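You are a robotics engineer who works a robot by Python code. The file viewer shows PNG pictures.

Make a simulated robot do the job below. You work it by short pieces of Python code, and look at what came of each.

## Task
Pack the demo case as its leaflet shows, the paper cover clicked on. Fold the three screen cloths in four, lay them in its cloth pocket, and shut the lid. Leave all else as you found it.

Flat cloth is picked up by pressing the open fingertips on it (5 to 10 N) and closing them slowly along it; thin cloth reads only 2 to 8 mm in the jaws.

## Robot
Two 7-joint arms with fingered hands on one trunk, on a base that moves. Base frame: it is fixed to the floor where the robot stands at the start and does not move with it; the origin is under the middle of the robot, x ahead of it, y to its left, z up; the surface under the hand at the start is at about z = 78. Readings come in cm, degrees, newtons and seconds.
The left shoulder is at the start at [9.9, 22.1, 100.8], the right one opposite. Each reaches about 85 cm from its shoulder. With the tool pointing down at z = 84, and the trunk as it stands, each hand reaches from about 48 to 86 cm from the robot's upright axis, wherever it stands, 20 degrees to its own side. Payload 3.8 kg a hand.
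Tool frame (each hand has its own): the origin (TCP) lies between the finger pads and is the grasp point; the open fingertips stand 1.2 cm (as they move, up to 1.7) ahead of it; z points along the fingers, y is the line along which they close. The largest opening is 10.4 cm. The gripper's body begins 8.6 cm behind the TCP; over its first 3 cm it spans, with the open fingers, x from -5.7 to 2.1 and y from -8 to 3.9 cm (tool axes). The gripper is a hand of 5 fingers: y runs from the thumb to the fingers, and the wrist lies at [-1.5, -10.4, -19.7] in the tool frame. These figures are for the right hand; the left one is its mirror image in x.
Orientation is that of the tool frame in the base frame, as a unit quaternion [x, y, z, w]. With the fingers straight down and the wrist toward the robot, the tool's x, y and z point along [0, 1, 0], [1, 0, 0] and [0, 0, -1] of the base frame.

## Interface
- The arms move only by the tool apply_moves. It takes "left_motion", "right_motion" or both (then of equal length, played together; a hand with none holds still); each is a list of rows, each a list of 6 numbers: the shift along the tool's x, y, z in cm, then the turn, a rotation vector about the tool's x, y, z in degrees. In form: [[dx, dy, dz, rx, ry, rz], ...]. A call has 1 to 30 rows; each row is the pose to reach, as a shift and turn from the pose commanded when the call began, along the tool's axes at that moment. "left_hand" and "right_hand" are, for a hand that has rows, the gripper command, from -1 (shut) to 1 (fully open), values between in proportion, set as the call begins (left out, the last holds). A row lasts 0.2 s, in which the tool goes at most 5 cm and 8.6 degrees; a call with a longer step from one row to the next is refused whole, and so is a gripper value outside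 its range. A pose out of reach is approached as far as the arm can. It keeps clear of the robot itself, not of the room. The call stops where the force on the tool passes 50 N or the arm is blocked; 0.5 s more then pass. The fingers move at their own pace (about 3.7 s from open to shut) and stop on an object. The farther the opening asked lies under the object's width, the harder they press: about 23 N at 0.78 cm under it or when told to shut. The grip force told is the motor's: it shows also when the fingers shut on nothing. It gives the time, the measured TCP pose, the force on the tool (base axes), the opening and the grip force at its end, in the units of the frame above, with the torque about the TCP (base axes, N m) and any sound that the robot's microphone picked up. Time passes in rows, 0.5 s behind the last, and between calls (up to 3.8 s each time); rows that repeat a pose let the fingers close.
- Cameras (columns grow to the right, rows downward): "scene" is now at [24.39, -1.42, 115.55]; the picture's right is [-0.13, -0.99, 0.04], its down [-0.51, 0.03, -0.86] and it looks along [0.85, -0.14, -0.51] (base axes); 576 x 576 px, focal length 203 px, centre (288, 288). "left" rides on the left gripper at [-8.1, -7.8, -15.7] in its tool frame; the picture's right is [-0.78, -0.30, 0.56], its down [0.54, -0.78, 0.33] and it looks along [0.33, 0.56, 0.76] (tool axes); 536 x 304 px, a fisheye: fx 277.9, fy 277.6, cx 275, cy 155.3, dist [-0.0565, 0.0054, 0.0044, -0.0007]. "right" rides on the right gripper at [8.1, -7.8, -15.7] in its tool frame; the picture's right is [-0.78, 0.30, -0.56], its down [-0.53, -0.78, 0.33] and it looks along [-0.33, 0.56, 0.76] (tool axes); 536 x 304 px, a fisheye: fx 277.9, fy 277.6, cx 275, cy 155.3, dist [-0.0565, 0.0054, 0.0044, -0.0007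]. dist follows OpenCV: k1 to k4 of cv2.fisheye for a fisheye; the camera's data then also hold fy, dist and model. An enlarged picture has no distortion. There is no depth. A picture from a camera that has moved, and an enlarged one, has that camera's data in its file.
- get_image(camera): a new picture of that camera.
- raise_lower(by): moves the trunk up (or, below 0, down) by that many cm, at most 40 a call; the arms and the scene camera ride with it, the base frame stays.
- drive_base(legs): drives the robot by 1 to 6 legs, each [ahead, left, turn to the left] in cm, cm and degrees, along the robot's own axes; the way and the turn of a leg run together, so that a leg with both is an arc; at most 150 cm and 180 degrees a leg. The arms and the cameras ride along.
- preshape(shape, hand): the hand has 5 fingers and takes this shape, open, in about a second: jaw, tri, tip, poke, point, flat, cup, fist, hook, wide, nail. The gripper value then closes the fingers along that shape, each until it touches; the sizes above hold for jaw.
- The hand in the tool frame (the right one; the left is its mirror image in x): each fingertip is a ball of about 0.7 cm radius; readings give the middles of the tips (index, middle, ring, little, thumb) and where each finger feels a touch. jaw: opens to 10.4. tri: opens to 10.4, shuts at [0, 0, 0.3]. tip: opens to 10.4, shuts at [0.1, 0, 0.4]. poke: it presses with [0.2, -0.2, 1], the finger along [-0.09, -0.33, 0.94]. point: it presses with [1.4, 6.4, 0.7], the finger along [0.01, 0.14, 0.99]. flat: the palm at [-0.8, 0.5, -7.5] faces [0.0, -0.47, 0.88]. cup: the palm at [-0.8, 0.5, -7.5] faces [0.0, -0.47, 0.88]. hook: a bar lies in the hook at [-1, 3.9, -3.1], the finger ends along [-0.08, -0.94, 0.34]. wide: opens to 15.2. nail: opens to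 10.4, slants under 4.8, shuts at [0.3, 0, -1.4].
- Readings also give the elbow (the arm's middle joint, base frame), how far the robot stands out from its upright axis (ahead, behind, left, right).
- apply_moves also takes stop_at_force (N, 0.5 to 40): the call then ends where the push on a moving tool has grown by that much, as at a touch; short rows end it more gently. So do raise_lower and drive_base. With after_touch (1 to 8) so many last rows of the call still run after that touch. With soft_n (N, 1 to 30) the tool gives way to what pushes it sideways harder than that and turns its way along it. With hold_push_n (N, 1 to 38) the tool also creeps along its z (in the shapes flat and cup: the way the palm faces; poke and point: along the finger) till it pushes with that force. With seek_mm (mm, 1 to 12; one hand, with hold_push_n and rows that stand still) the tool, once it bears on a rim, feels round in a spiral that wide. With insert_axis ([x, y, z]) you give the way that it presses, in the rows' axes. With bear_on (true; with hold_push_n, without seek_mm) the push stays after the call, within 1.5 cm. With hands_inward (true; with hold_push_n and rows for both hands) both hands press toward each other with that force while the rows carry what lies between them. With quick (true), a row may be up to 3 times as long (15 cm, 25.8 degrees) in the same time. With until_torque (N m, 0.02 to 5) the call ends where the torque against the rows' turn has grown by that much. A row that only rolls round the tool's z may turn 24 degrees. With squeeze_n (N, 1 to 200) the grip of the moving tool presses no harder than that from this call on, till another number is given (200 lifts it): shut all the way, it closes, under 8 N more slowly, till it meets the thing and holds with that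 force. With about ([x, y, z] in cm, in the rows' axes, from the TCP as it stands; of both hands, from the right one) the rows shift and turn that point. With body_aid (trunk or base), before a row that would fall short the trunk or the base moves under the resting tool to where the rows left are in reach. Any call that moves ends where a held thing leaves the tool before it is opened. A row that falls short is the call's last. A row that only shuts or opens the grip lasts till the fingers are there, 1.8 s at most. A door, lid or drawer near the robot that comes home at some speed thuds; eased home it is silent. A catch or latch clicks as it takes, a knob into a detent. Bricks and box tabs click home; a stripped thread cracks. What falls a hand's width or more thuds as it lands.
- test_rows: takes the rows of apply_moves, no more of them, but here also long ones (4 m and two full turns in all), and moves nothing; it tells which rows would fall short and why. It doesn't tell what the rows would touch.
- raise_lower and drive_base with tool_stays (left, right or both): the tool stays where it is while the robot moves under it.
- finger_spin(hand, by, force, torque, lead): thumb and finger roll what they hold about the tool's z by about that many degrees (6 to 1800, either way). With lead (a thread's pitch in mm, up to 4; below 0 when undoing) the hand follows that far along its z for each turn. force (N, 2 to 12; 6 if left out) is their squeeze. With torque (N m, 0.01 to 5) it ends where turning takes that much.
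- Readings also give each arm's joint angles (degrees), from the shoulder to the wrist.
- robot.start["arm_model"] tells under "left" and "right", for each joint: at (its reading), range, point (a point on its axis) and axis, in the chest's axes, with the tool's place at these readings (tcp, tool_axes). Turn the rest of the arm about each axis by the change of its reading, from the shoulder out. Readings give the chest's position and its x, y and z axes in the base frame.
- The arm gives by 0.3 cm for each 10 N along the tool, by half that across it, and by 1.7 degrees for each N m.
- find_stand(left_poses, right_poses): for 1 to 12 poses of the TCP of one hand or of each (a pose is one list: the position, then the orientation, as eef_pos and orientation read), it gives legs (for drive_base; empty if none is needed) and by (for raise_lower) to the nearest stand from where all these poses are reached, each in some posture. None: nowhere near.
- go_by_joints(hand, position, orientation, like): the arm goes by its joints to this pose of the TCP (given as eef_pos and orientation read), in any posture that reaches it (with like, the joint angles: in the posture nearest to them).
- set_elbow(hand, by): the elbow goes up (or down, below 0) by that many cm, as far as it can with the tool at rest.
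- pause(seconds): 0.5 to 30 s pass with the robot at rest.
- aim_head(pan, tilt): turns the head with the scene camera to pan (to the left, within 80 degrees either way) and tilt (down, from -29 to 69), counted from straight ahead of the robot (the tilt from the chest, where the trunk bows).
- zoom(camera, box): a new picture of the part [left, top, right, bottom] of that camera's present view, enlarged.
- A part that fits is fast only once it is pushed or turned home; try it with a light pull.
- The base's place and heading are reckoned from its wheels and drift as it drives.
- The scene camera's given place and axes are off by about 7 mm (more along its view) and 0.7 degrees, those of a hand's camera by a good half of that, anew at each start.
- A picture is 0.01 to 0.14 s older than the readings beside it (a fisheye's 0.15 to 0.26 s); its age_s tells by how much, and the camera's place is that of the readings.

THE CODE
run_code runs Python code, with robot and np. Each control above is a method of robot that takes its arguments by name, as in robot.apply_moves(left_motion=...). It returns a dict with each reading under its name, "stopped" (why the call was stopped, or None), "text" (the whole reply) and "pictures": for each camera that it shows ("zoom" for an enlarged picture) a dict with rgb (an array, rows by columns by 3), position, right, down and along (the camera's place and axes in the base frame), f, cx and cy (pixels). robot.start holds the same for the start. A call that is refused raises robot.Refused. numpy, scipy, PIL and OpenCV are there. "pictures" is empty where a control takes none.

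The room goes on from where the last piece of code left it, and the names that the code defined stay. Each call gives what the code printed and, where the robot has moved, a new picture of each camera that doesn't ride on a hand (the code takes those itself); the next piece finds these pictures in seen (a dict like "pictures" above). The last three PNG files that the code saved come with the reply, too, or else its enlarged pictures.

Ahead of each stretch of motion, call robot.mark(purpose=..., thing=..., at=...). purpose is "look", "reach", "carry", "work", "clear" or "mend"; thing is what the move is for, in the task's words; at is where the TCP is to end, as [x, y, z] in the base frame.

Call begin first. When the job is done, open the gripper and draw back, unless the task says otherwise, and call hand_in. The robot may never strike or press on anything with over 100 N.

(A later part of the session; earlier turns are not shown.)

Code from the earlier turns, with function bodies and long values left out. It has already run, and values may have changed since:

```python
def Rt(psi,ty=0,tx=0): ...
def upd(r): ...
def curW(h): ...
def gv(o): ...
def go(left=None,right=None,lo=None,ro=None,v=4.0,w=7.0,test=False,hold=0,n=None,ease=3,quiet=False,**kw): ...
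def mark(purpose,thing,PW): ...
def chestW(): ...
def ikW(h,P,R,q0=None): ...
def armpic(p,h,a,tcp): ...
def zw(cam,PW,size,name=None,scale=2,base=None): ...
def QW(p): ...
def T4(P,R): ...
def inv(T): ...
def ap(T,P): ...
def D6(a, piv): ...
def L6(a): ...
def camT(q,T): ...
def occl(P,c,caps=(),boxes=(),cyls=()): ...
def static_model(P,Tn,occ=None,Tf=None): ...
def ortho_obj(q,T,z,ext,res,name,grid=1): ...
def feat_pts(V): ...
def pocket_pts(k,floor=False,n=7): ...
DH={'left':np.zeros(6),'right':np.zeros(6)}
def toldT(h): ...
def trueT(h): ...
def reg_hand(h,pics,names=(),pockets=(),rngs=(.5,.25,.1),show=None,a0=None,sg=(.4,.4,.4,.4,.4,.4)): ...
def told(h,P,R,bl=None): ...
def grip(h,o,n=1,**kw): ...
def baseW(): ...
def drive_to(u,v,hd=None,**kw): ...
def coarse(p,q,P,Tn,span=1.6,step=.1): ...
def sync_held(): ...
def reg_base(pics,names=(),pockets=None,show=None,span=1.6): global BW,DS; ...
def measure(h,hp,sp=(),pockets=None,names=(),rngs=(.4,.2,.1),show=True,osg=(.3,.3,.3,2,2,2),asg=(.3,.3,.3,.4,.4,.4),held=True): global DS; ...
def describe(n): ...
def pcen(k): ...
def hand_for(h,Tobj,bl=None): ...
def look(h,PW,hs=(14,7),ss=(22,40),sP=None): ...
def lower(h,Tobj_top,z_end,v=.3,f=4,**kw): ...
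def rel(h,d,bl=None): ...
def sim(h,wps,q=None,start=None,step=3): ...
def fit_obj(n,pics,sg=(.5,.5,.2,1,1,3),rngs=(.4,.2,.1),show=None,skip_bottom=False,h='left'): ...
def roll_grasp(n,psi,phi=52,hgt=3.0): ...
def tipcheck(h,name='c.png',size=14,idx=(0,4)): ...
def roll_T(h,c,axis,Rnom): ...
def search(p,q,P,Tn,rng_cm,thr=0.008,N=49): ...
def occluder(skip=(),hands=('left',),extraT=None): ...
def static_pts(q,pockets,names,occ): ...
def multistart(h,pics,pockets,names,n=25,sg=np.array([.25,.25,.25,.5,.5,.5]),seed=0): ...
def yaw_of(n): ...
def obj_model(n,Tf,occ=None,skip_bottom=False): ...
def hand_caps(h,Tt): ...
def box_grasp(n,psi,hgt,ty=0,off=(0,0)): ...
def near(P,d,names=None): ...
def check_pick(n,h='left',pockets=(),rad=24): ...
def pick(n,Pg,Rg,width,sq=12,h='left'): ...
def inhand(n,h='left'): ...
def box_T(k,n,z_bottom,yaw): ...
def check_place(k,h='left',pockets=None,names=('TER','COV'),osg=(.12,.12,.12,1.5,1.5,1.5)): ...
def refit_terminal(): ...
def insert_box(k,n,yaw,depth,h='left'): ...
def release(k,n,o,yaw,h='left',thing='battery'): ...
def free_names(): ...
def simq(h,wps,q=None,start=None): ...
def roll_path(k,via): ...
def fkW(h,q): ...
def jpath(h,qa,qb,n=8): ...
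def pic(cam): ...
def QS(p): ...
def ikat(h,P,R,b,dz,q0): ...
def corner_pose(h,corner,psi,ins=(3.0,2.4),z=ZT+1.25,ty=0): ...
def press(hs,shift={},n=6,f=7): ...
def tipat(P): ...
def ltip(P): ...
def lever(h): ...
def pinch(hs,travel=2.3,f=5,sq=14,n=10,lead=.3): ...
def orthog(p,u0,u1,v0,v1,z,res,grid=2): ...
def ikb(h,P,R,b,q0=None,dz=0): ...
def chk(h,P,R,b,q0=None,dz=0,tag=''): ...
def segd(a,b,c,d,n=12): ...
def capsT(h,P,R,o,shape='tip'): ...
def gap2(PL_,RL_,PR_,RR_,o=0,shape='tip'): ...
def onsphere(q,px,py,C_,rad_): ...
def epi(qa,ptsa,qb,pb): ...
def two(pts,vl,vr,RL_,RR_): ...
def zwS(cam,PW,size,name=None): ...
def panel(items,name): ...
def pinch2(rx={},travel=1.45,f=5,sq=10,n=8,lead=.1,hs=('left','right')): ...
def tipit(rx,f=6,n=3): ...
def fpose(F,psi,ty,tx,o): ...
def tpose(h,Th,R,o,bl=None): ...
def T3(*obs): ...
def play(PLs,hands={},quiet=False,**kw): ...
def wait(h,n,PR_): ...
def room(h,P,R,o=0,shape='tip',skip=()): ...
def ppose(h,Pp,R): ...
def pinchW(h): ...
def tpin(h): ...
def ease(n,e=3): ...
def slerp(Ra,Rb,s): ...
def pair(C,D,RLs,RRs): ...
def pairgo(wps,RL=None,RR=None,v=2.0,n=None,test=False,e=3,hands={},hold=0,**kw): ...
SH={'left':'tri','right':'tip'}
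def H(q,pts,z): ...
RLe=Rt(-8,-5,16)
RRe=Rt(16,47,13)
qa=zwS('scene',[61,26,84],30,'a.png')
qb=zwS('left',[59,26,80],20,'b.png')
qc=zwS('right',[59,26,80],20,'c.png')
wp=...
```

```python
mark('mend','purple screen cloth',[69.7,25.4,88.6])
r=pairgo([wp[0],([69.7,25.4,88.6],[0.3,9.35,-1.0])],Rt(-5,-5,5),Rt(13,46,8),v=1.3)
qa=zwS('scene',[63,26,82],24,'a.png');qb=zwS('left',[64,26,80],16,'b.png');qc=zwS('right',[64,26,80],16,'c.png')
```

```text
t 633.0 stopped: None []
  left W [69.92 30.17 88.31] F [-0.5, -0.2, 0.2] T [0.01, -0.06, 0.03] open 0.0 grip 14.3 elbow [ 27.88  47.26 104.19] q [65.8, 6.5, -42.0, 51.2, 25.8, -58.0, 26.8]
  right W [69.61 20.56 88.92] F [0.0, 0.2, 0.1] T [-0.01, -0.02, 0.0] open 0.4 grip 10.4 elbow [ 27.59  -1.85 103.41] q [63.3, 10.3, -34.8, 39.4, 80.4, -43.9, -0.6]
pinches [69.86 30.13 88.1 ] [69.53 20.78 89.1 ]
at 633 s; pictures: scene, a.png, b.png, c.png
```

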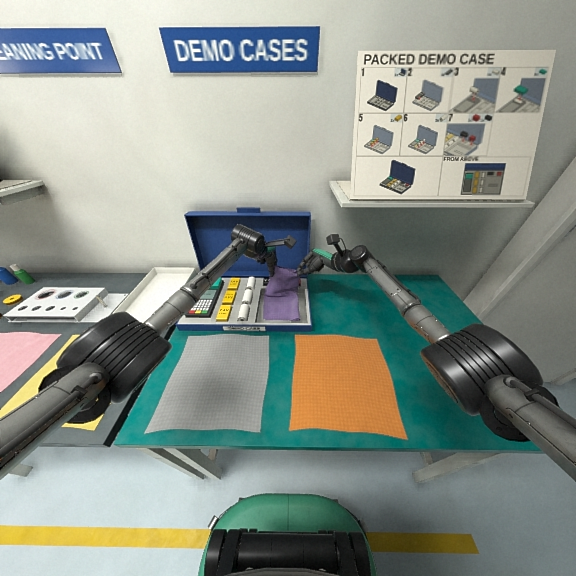

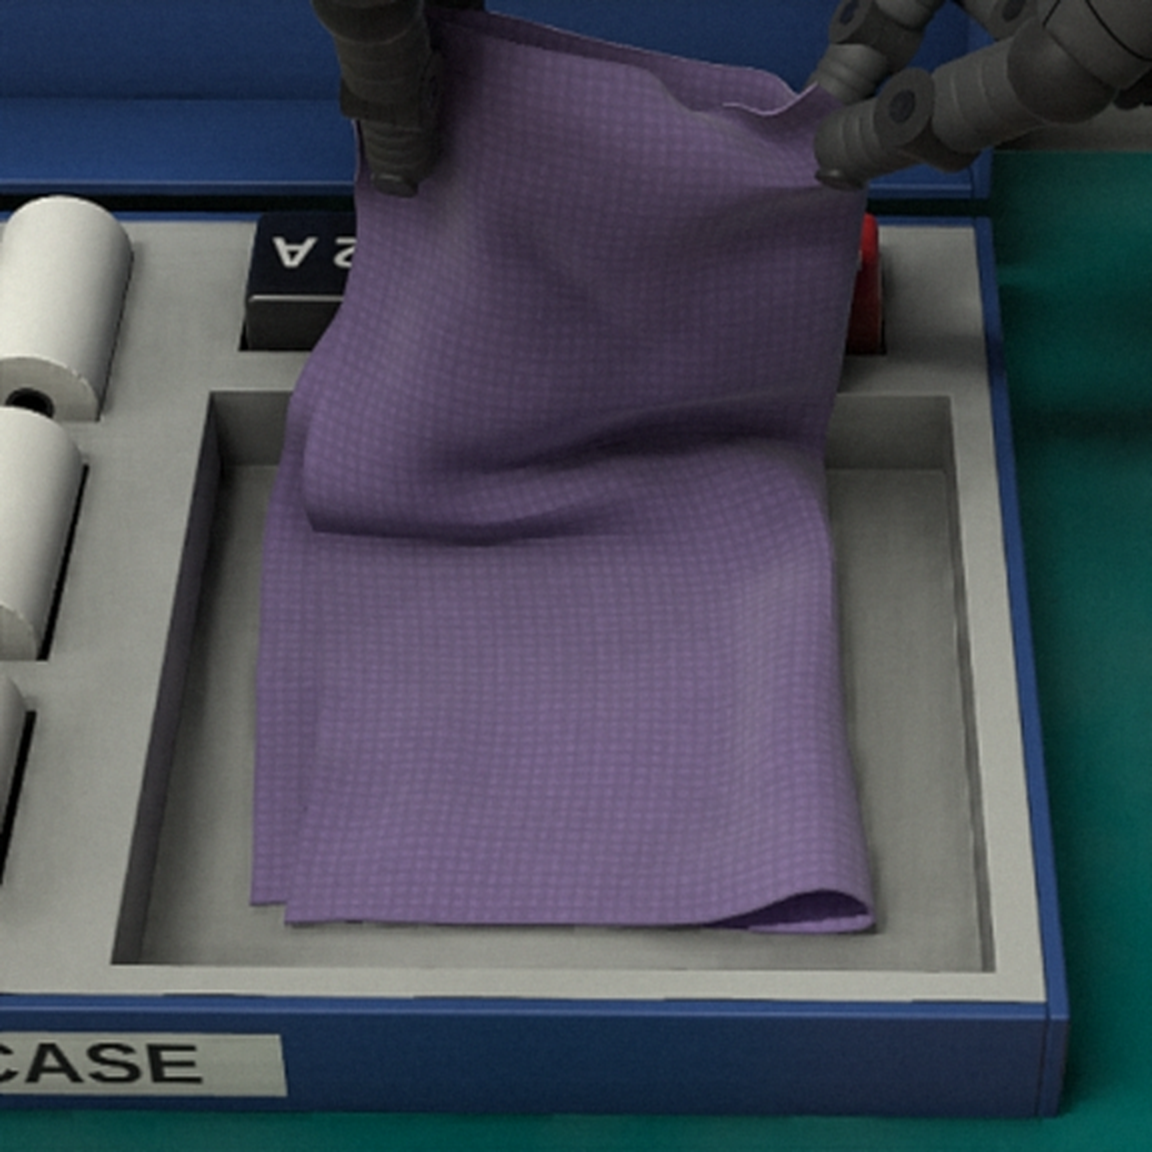

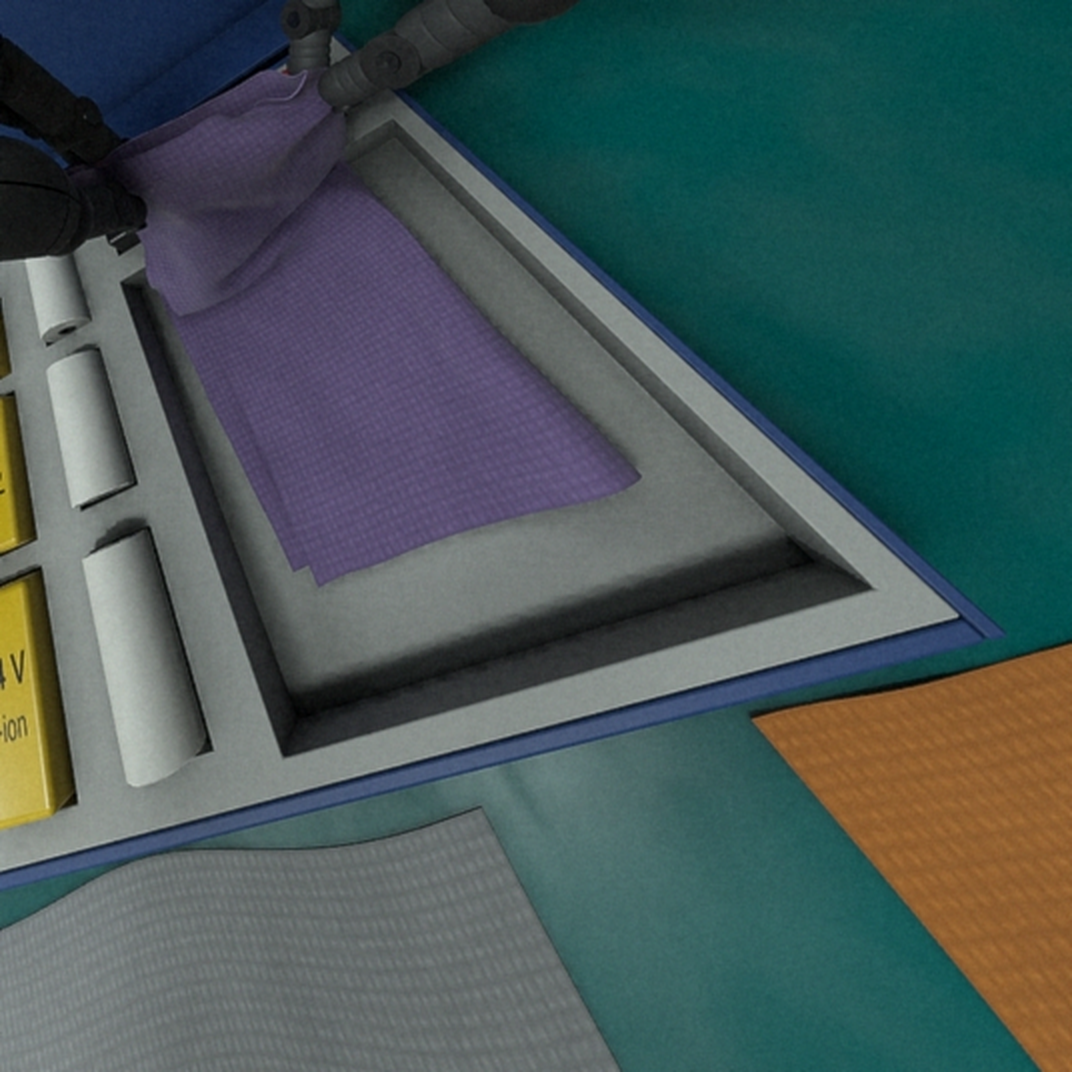

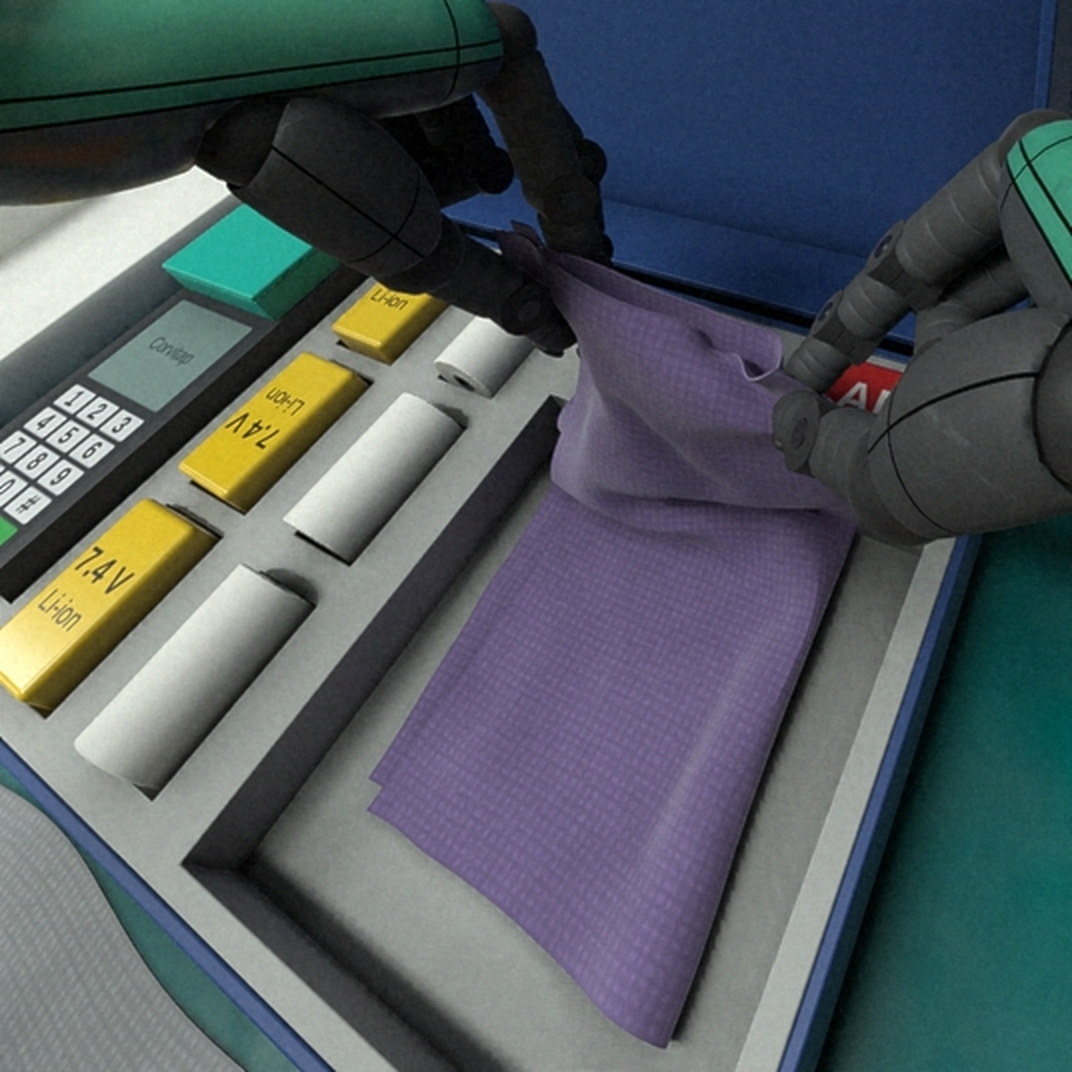

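```python
wp=[([71.3,25.5,89.0],[2.7,9.05,-.5],.3),([70.5,25.5,86.9],[1.8,9.2,-1.3])]
RLx=Rt(-6,-5,22)
PP=pairgo(wp,RLx,Rt(14,46,12),test=True,v=.7,e=2)
```

```text
9 rows; span 9.25 9.49 gap 4.9 room [(1.5, 13, [77.6, 34.2, 93.0]), (2.5, 14, [77.2, 17.2, 89.0])]
every row is in reach
left
at 633 s; pictures: scene
```

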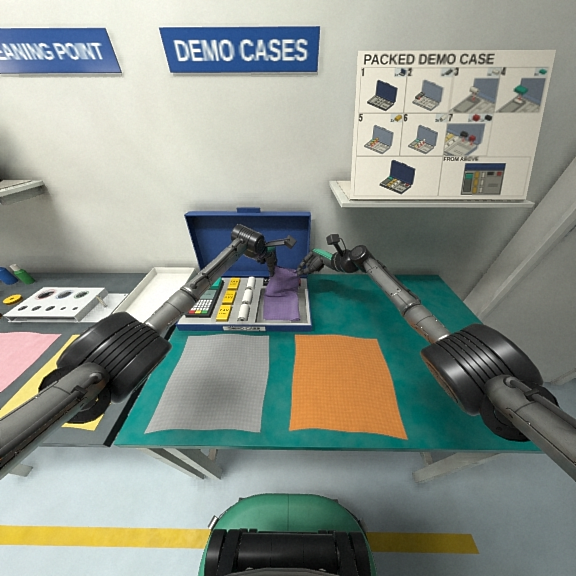

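```python
mark('mend','purple screen cloth',[70.5,25.5,86.9])
r=pairgo(wp,RLx,Rt(14,46,12),v=.7,e=2)
qa=zwS('scene',[63,26,82],24,'a.png');qb=zwS('left',[66,28,80],16,'b.png');qc=zwS('right',[66,28,80],16,'c.png')
```

```text
t 635.3 stopped: None []
  left W [71.31 30.16 86.49] F [-0.4, -0.2, 0.3] T [-0.01, 0.01, 0.04] open 0.0 grip 14.4 elbow [ 25.17  49.41 100.18] q [56.6, 11.0, -44.6, 60.2, 11.1, -41.2, 38.6]
  right W [69.74 20.54 87.35] F [0.2, 0.3, 0.3] T [-0.04, 0.01, 0.03] open 0.4 grip 9.9 elbow [ 27.03  -1.61 102.4 ] q [61.0, 9.7, -33.4, 39.3, 81.3, -40.5, -4.7]
pinches [71.4  30.12 86.26] [69.66 20.78 87.53]
at 635 s; pictures: scene, a.png, b.png, c.png
```

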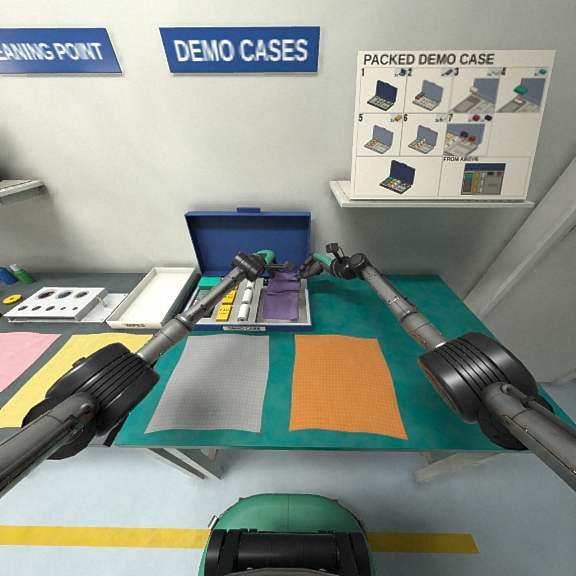

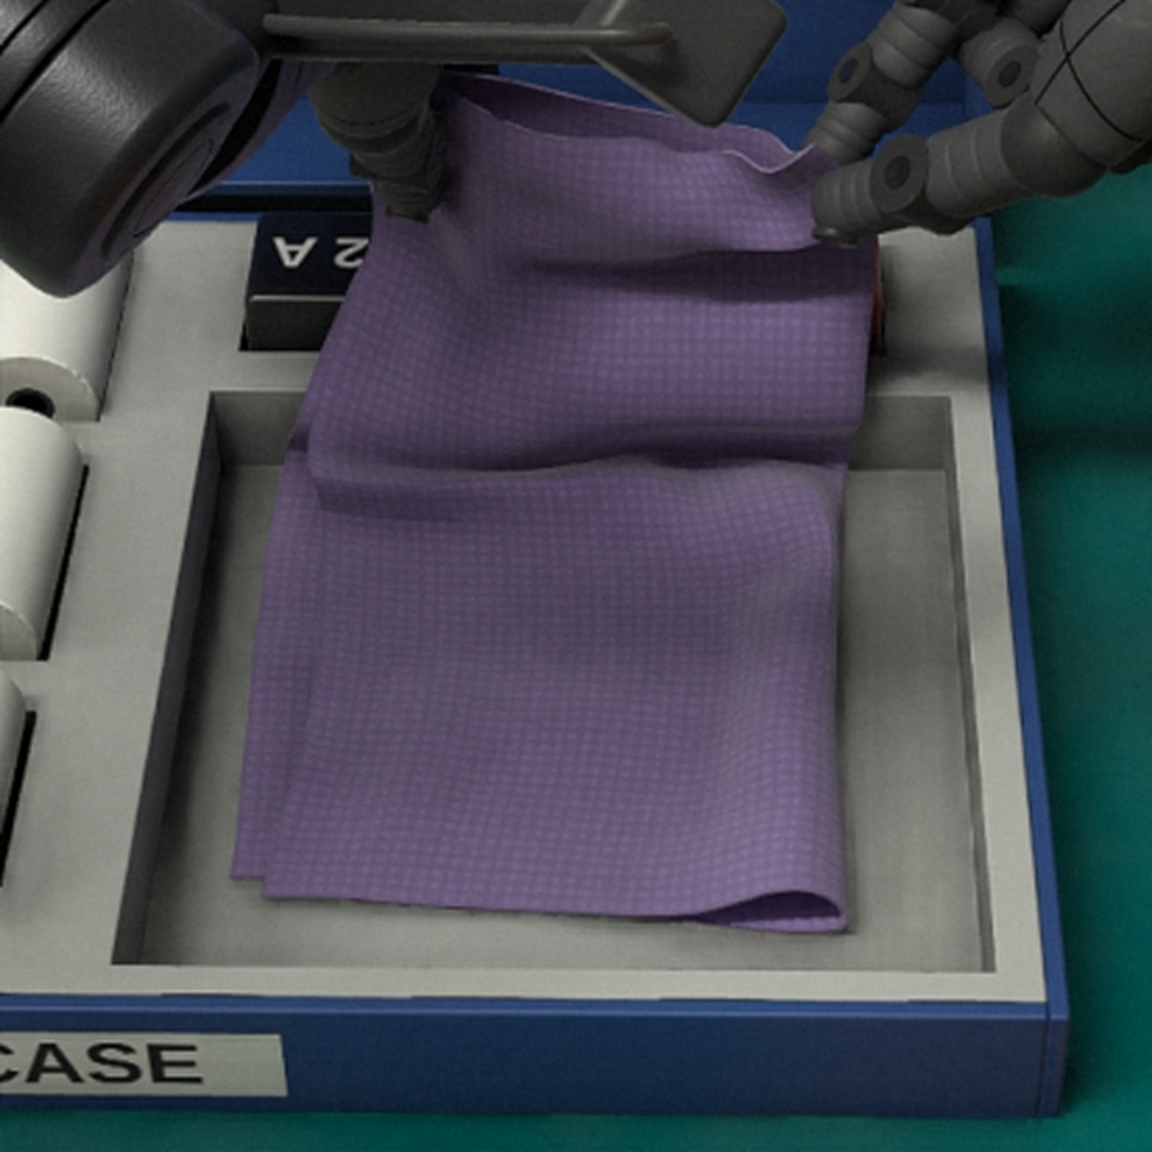

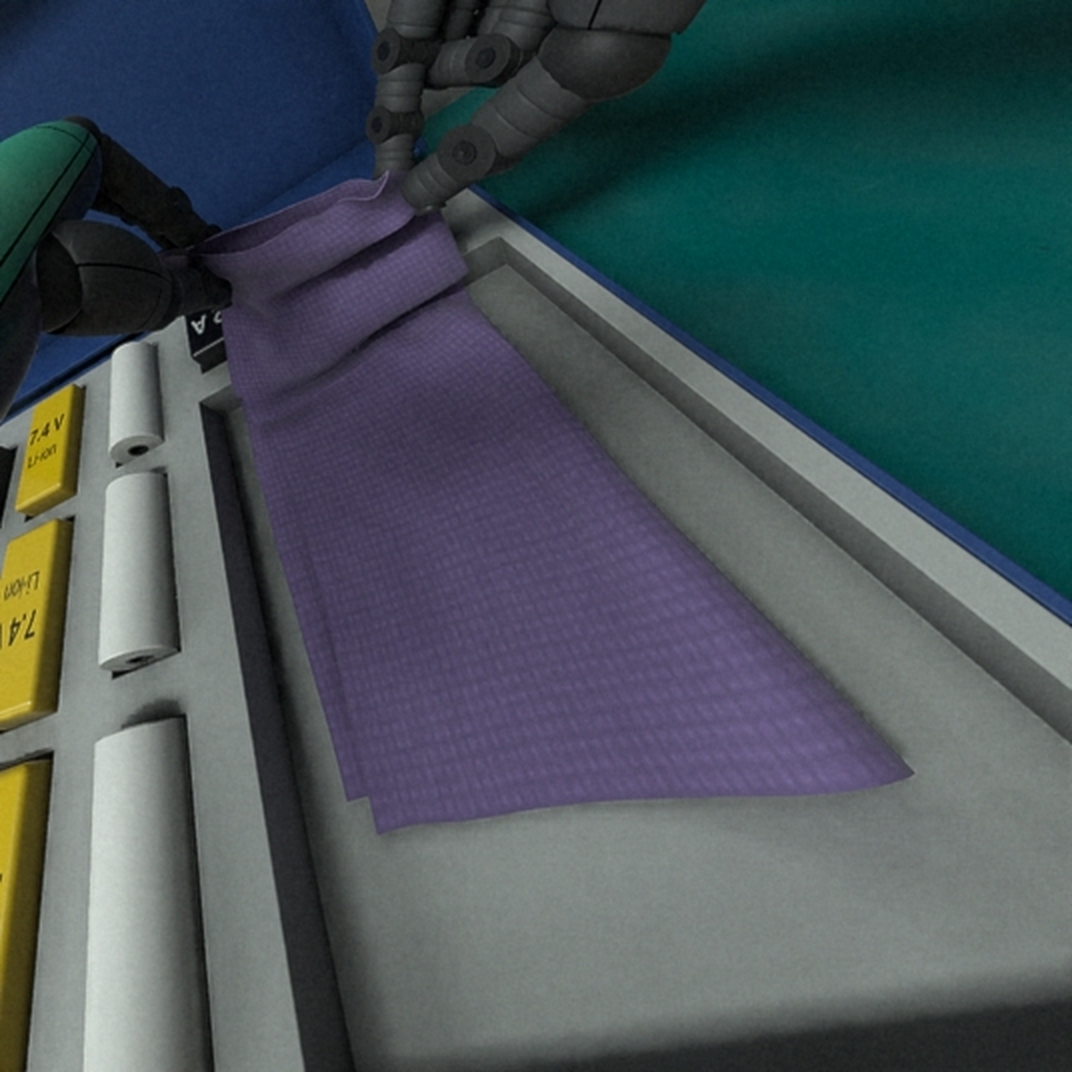

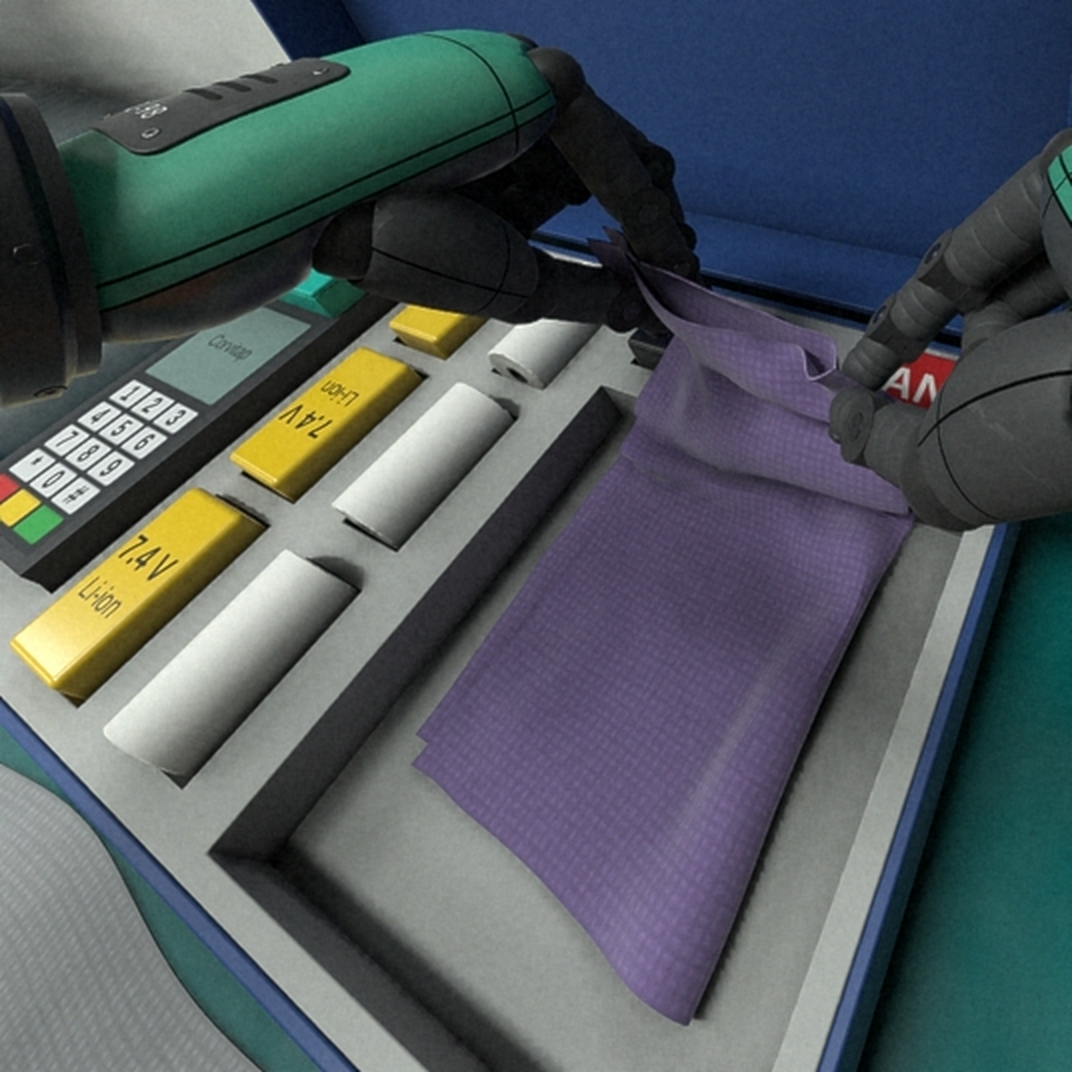

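```python
wp=[([66.5,25.7,86.5],[1.5,9.3,-1.0],1.5),([62.6,25.8,84.7],[1.6,9.3,-.7],1.5),([59.75,25.9,81.9],[1.7,9.35,-.4])]
mark('work','purple screen cloth',[59.75,25.9,81.9])
r=pairgo(wp,Rt(-8,-5,22),RRe,v=1.1,hold=1)
qa=zwS('scene',[61,26,81],24,'a.png');qb=zwS('left',[62,26,80],16,'b.png');qc=zwS('right',[62,27,80],16,'c.png')
```

```text
t 638.5 stopped: None []
  left W [60.58 30.56 81.92] F [-0.3, -0.3, 0.2] T [0.01, 0.0, 0.05] open 0.0 grip 14.2 elbow [17.58 55.24 94.61] q [37.4, 22.8, -44.4, 89.0, 2.9, -46.4, 46.3]
  right W [58.96 21.08 81.92] F [0.2, 0.3, 0.1] T [0.0, -0.01, 0.02] open 0.4 grip 10.1 elbow [18.31 -8.77 95.19] q [38.1, 24.4, -38.3, 75.2, 73.2, -32.0, 13.2]
pinches [60.67 30.52 81.69] [58.89 21.32 82.1 ]
at 639 s; pictures: scene, a.png, b.png, c.png
```

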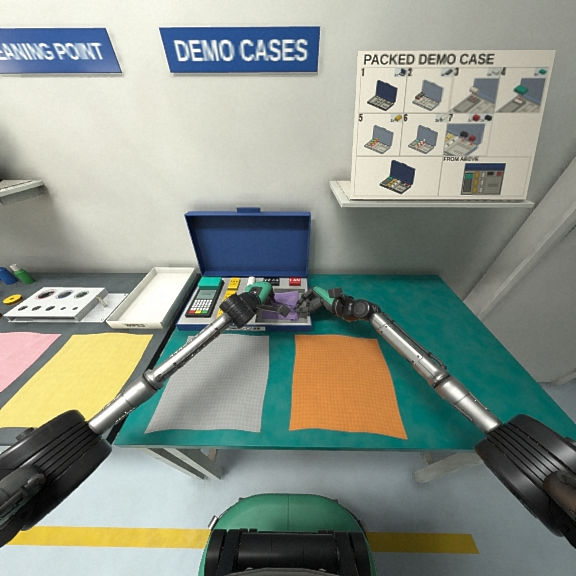

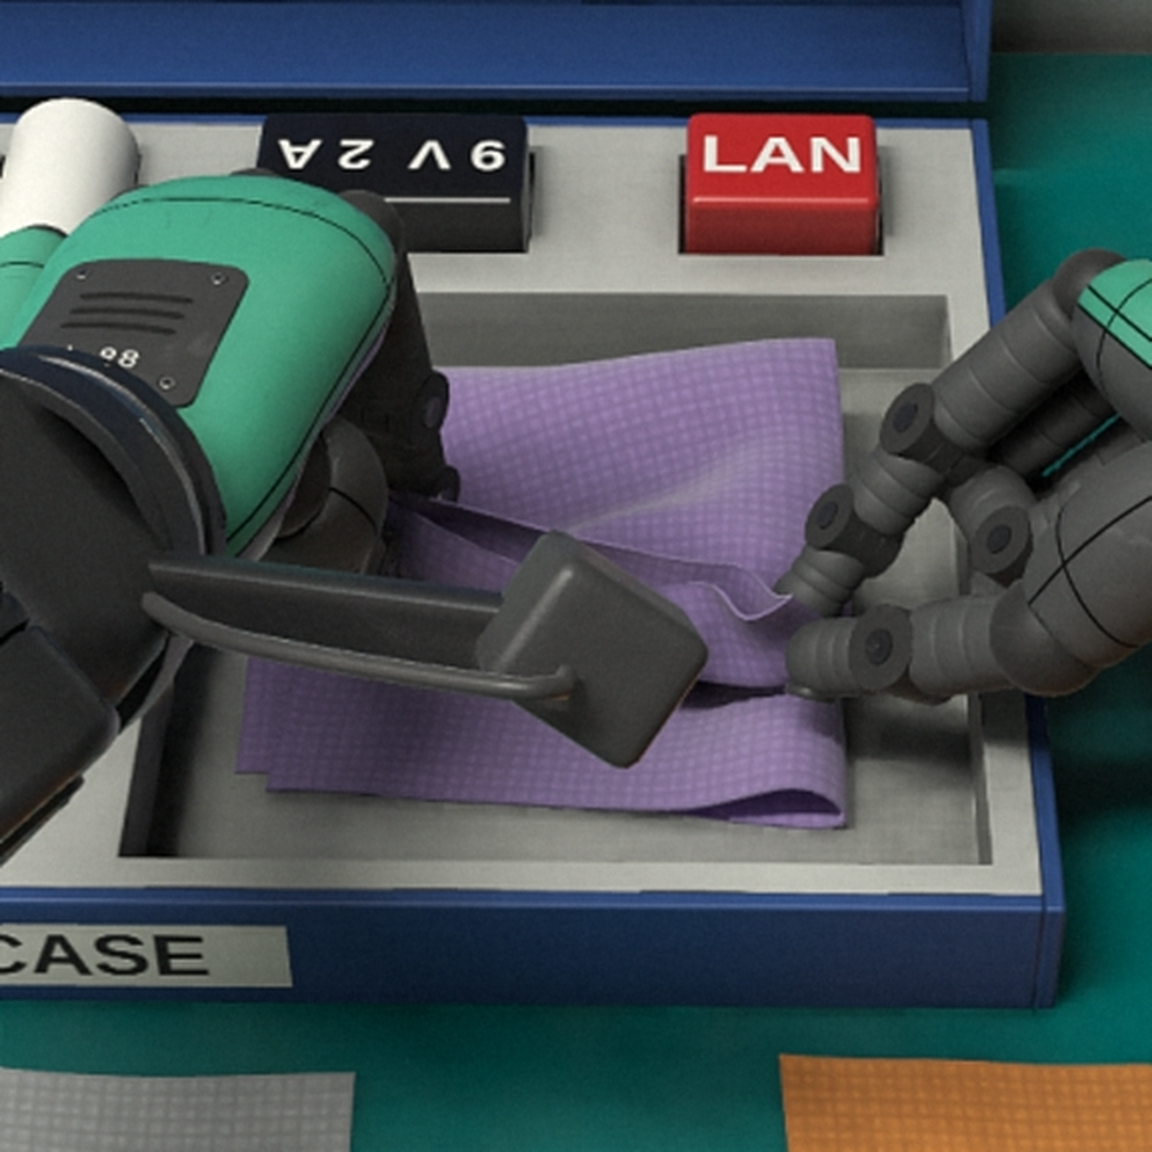

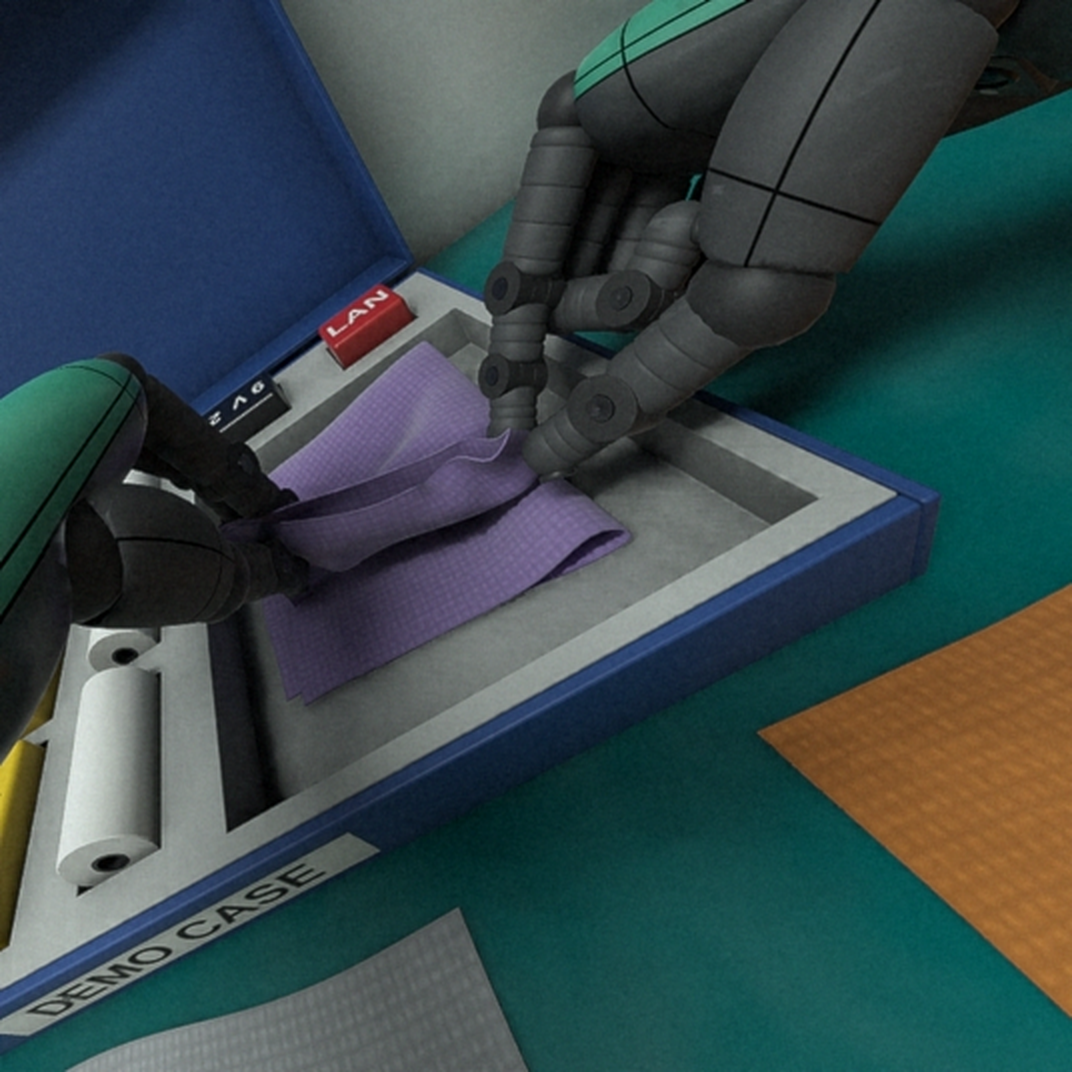

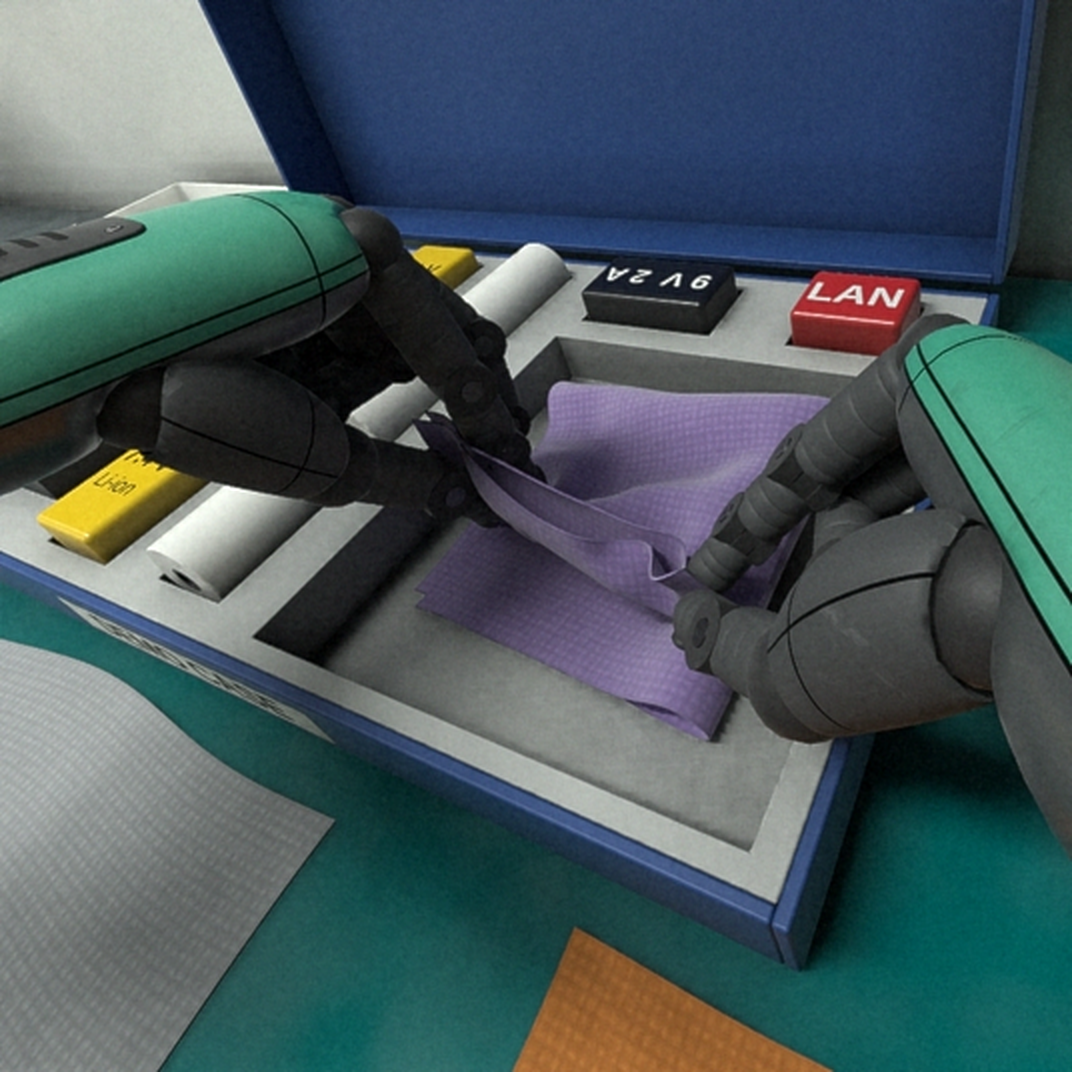

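```python
T3((qa,833,339),(qb,425,341));H(qc,[(553,385)],80.2);H(qa,[(450,368),(600,360)],80.2)
mark('clear','purple screen cloth',[59.4,25.9,81.9])
r=pairgo([([59.45,25.9,81.9],[1.1,9.4,-.4])],v=.4,e=1,quiet=True,n=1)
r=play({h:(np.array([curW(h)[0]]*4),np.array([curW(h)[1]]*4)) for h in('left','right')},{'left':3.4,'right':3.0})
qa=zwS('scene',[61,26,81],24,'a.png');qb=zwS('left',[61,26,80],16,'b.png');qc=zwS('right',[61,27,80],16,'c.png')
```

```text
[68.05 20.52 81.41] [0.05 0.05]
(553, 385) [67.61 33.31 80.2 ]
(450, 368) [68.27 29.65 80.2 ]
(600, 360) [68.59 26.33 80.2 ]
pinches [59.94 30.67 81.76] [58.9  21.23 82.08]
t 641.1 stopped: None [('left_mean force', [-0.49, -0.12, 0.23]), ('right_mean force', [0.09, 0.3, 0.05])]
  left W [59.87 30.71 81.96] F [-0.5, -0.1, 0.2] T [0.01, -0.02, 0.03] open 3.56 grip 0.0 elbow [17.06 55.59 94.39] q [36.3, 23.6, -44.2, 90.8, 2.4, -47.1, 46.6]
  right W [58.98 20.98 81.89] F [0.2, 0.2, 0.0] T [-0.01, -0.01, 0.03] open 2.92 grip 0.1 elbow [18.31 -8.77 95.19] q [38.1, 24.4, -38.2, 75.0, 73.5, -32.1, 12.8]
at 641 s; pictures: scene, a.png, b.png, c.png
```

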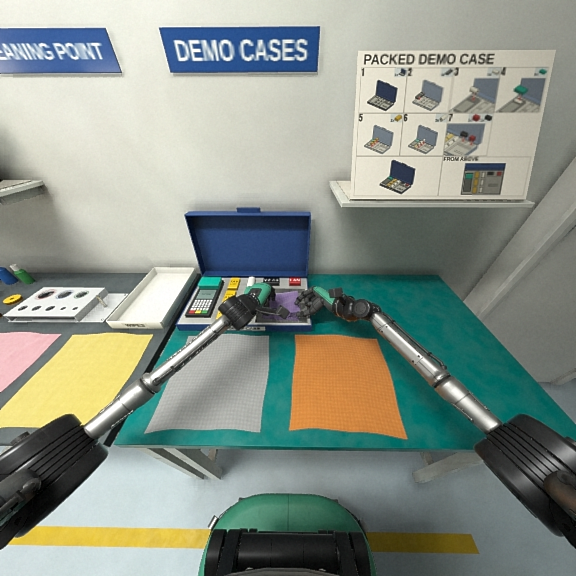

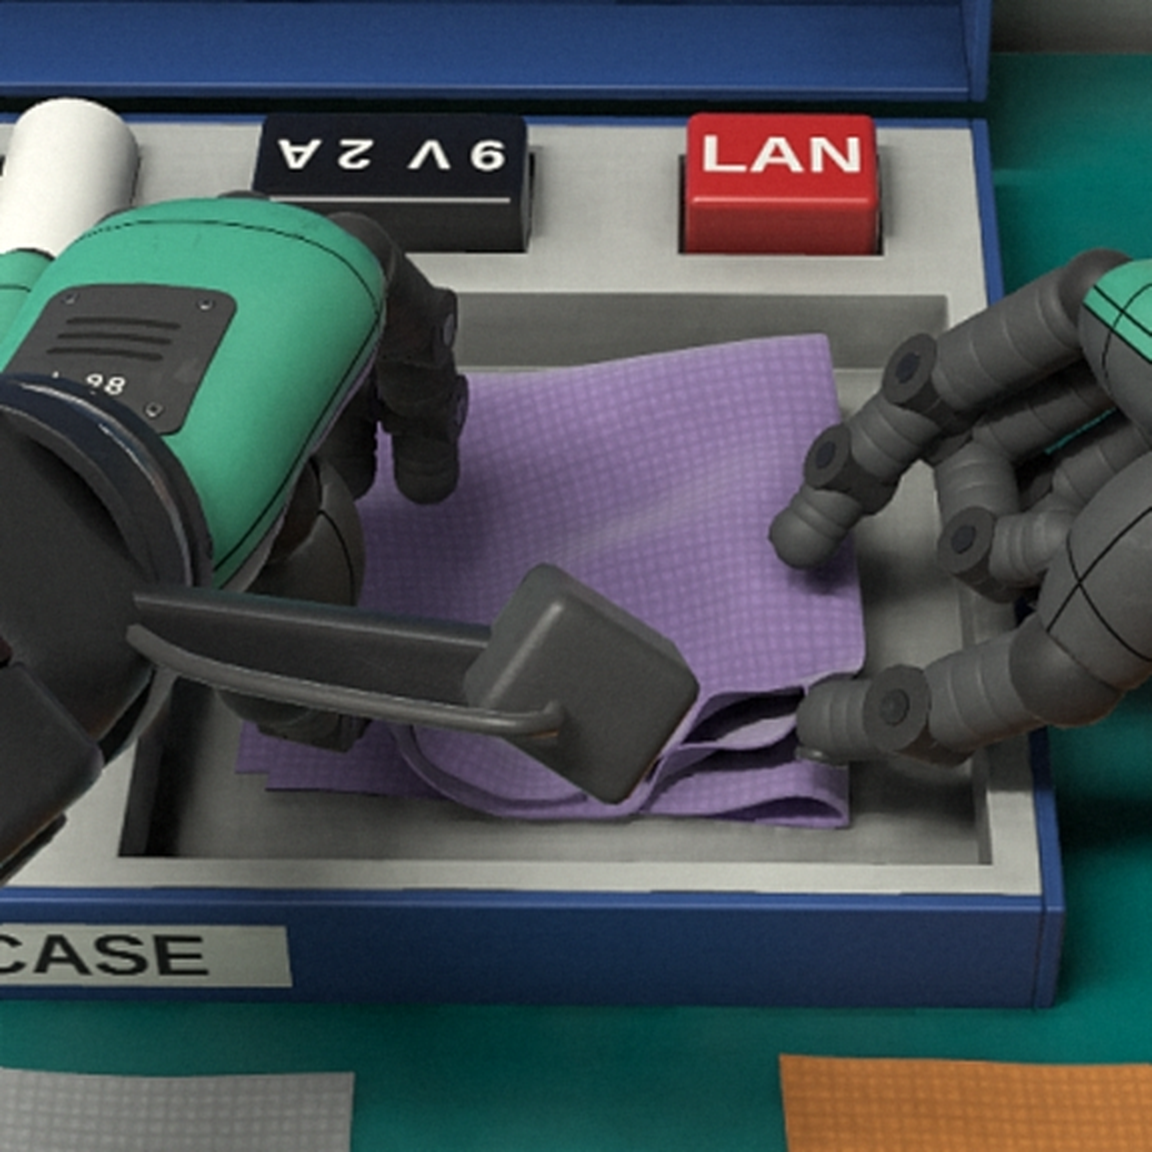

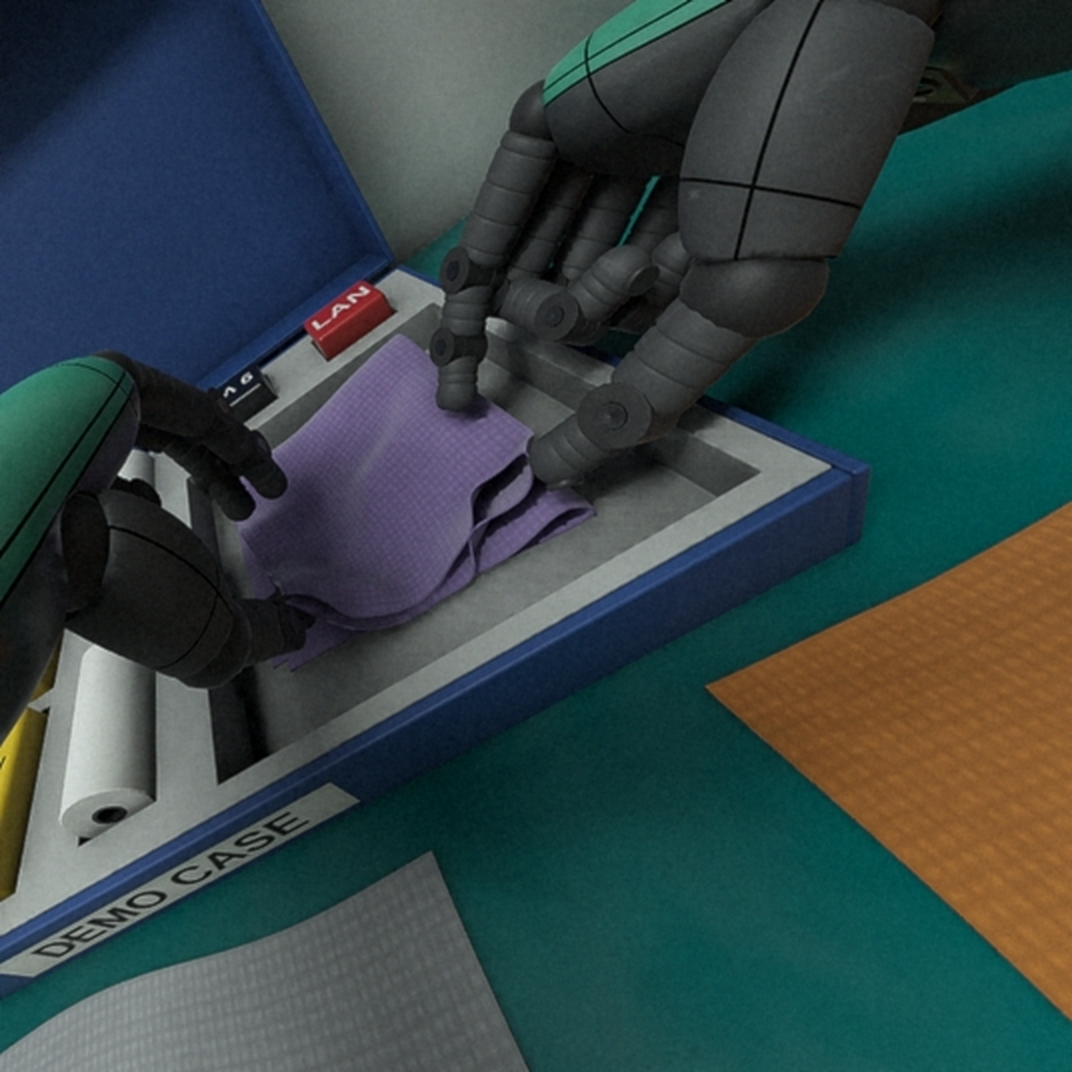

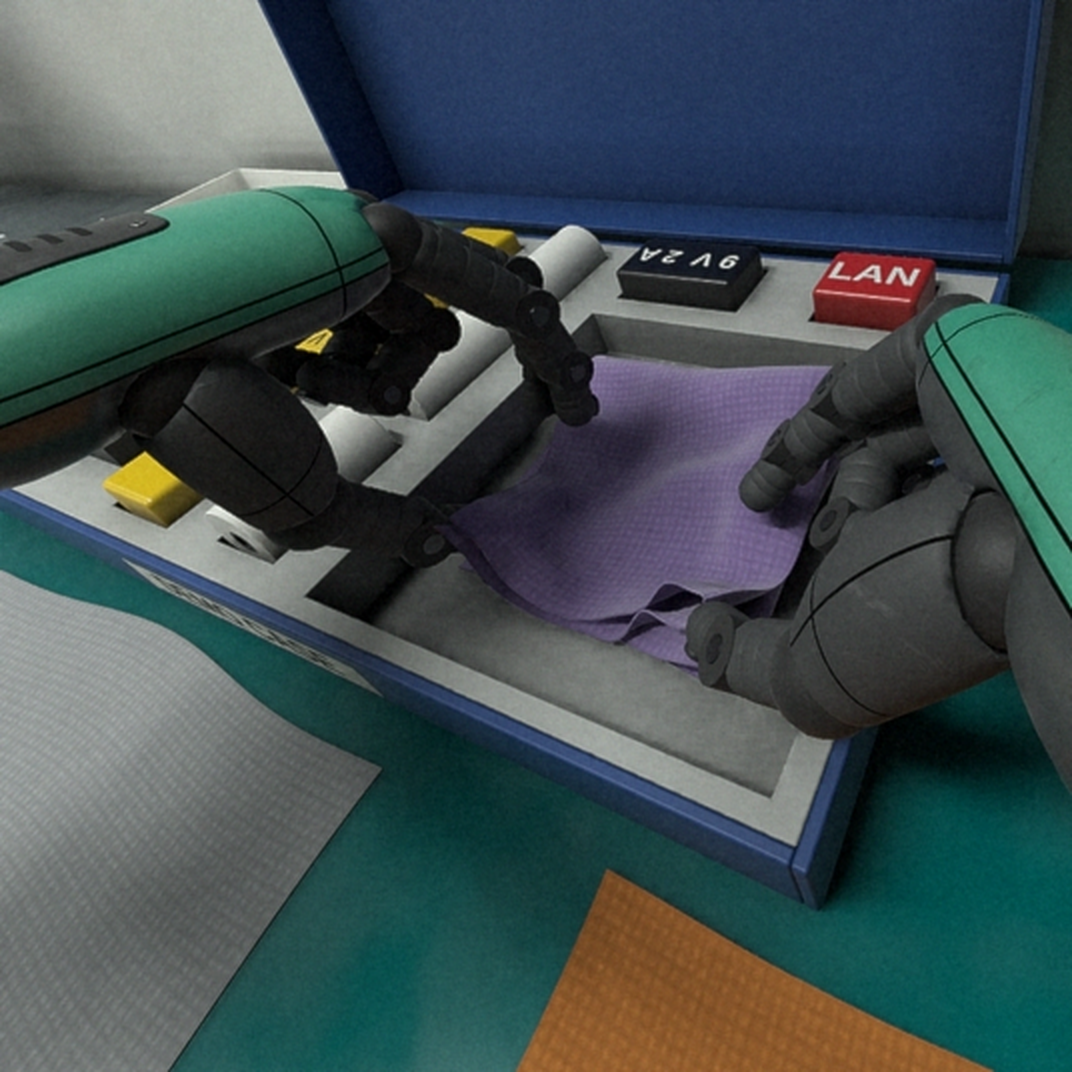

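```python
PL_,RL_=curW('left');PR,RR=curW('right')
RLd=Rt(0,-8,-6);RRd=Rt(0,8,-6)
wl=[(PL_+[-1.5,0.1,.7],RL_,.6),(PL_+[-3.4,.3,2.4],RL_,1.2),(np.array([50,32.5,87.0]),Rt(-4,-7,10),2.5),(np.array([44.6,34,86]),RLd)]
wr=[(PR+[-1.5,-.2,.7],RR,.6),(PR+[-3.4,-.8,2.4],RR,1.2),(np.array([49.5,16,87.0]),Rt(8,26,4),2.5),(np.array([44.6,13.4,86]),RRd)]
PP=go(left=wl,right=wr,test=True,v=1.8)
print(min(gap2(a,b,c,d,3.4,'tri')[0] for a,b,c,d in zip(*PP['left'],*PP['right'])),[min(room(h,p+DH[h][:3],R,3.4,SH[h]) for p,R in zip(*PP[h])) for h in PP],[room(h,curW(h)[0]+DH[h][:3],curW(h)[1],3.4,SH[h]) for h in PP])
```

```text
12 rows: every row is in reach
left 
2.5 [(1.4, 4, [53.5, 31.5, 81.0]), (1.0, 4, [55.2, 18.5, 81.0])] [(1.4, 5, [57.8, 31.0, 78.7]), (0.8, 14, [62.8, 17.2, 81.0])]
at 641 s; pictures: scene
```

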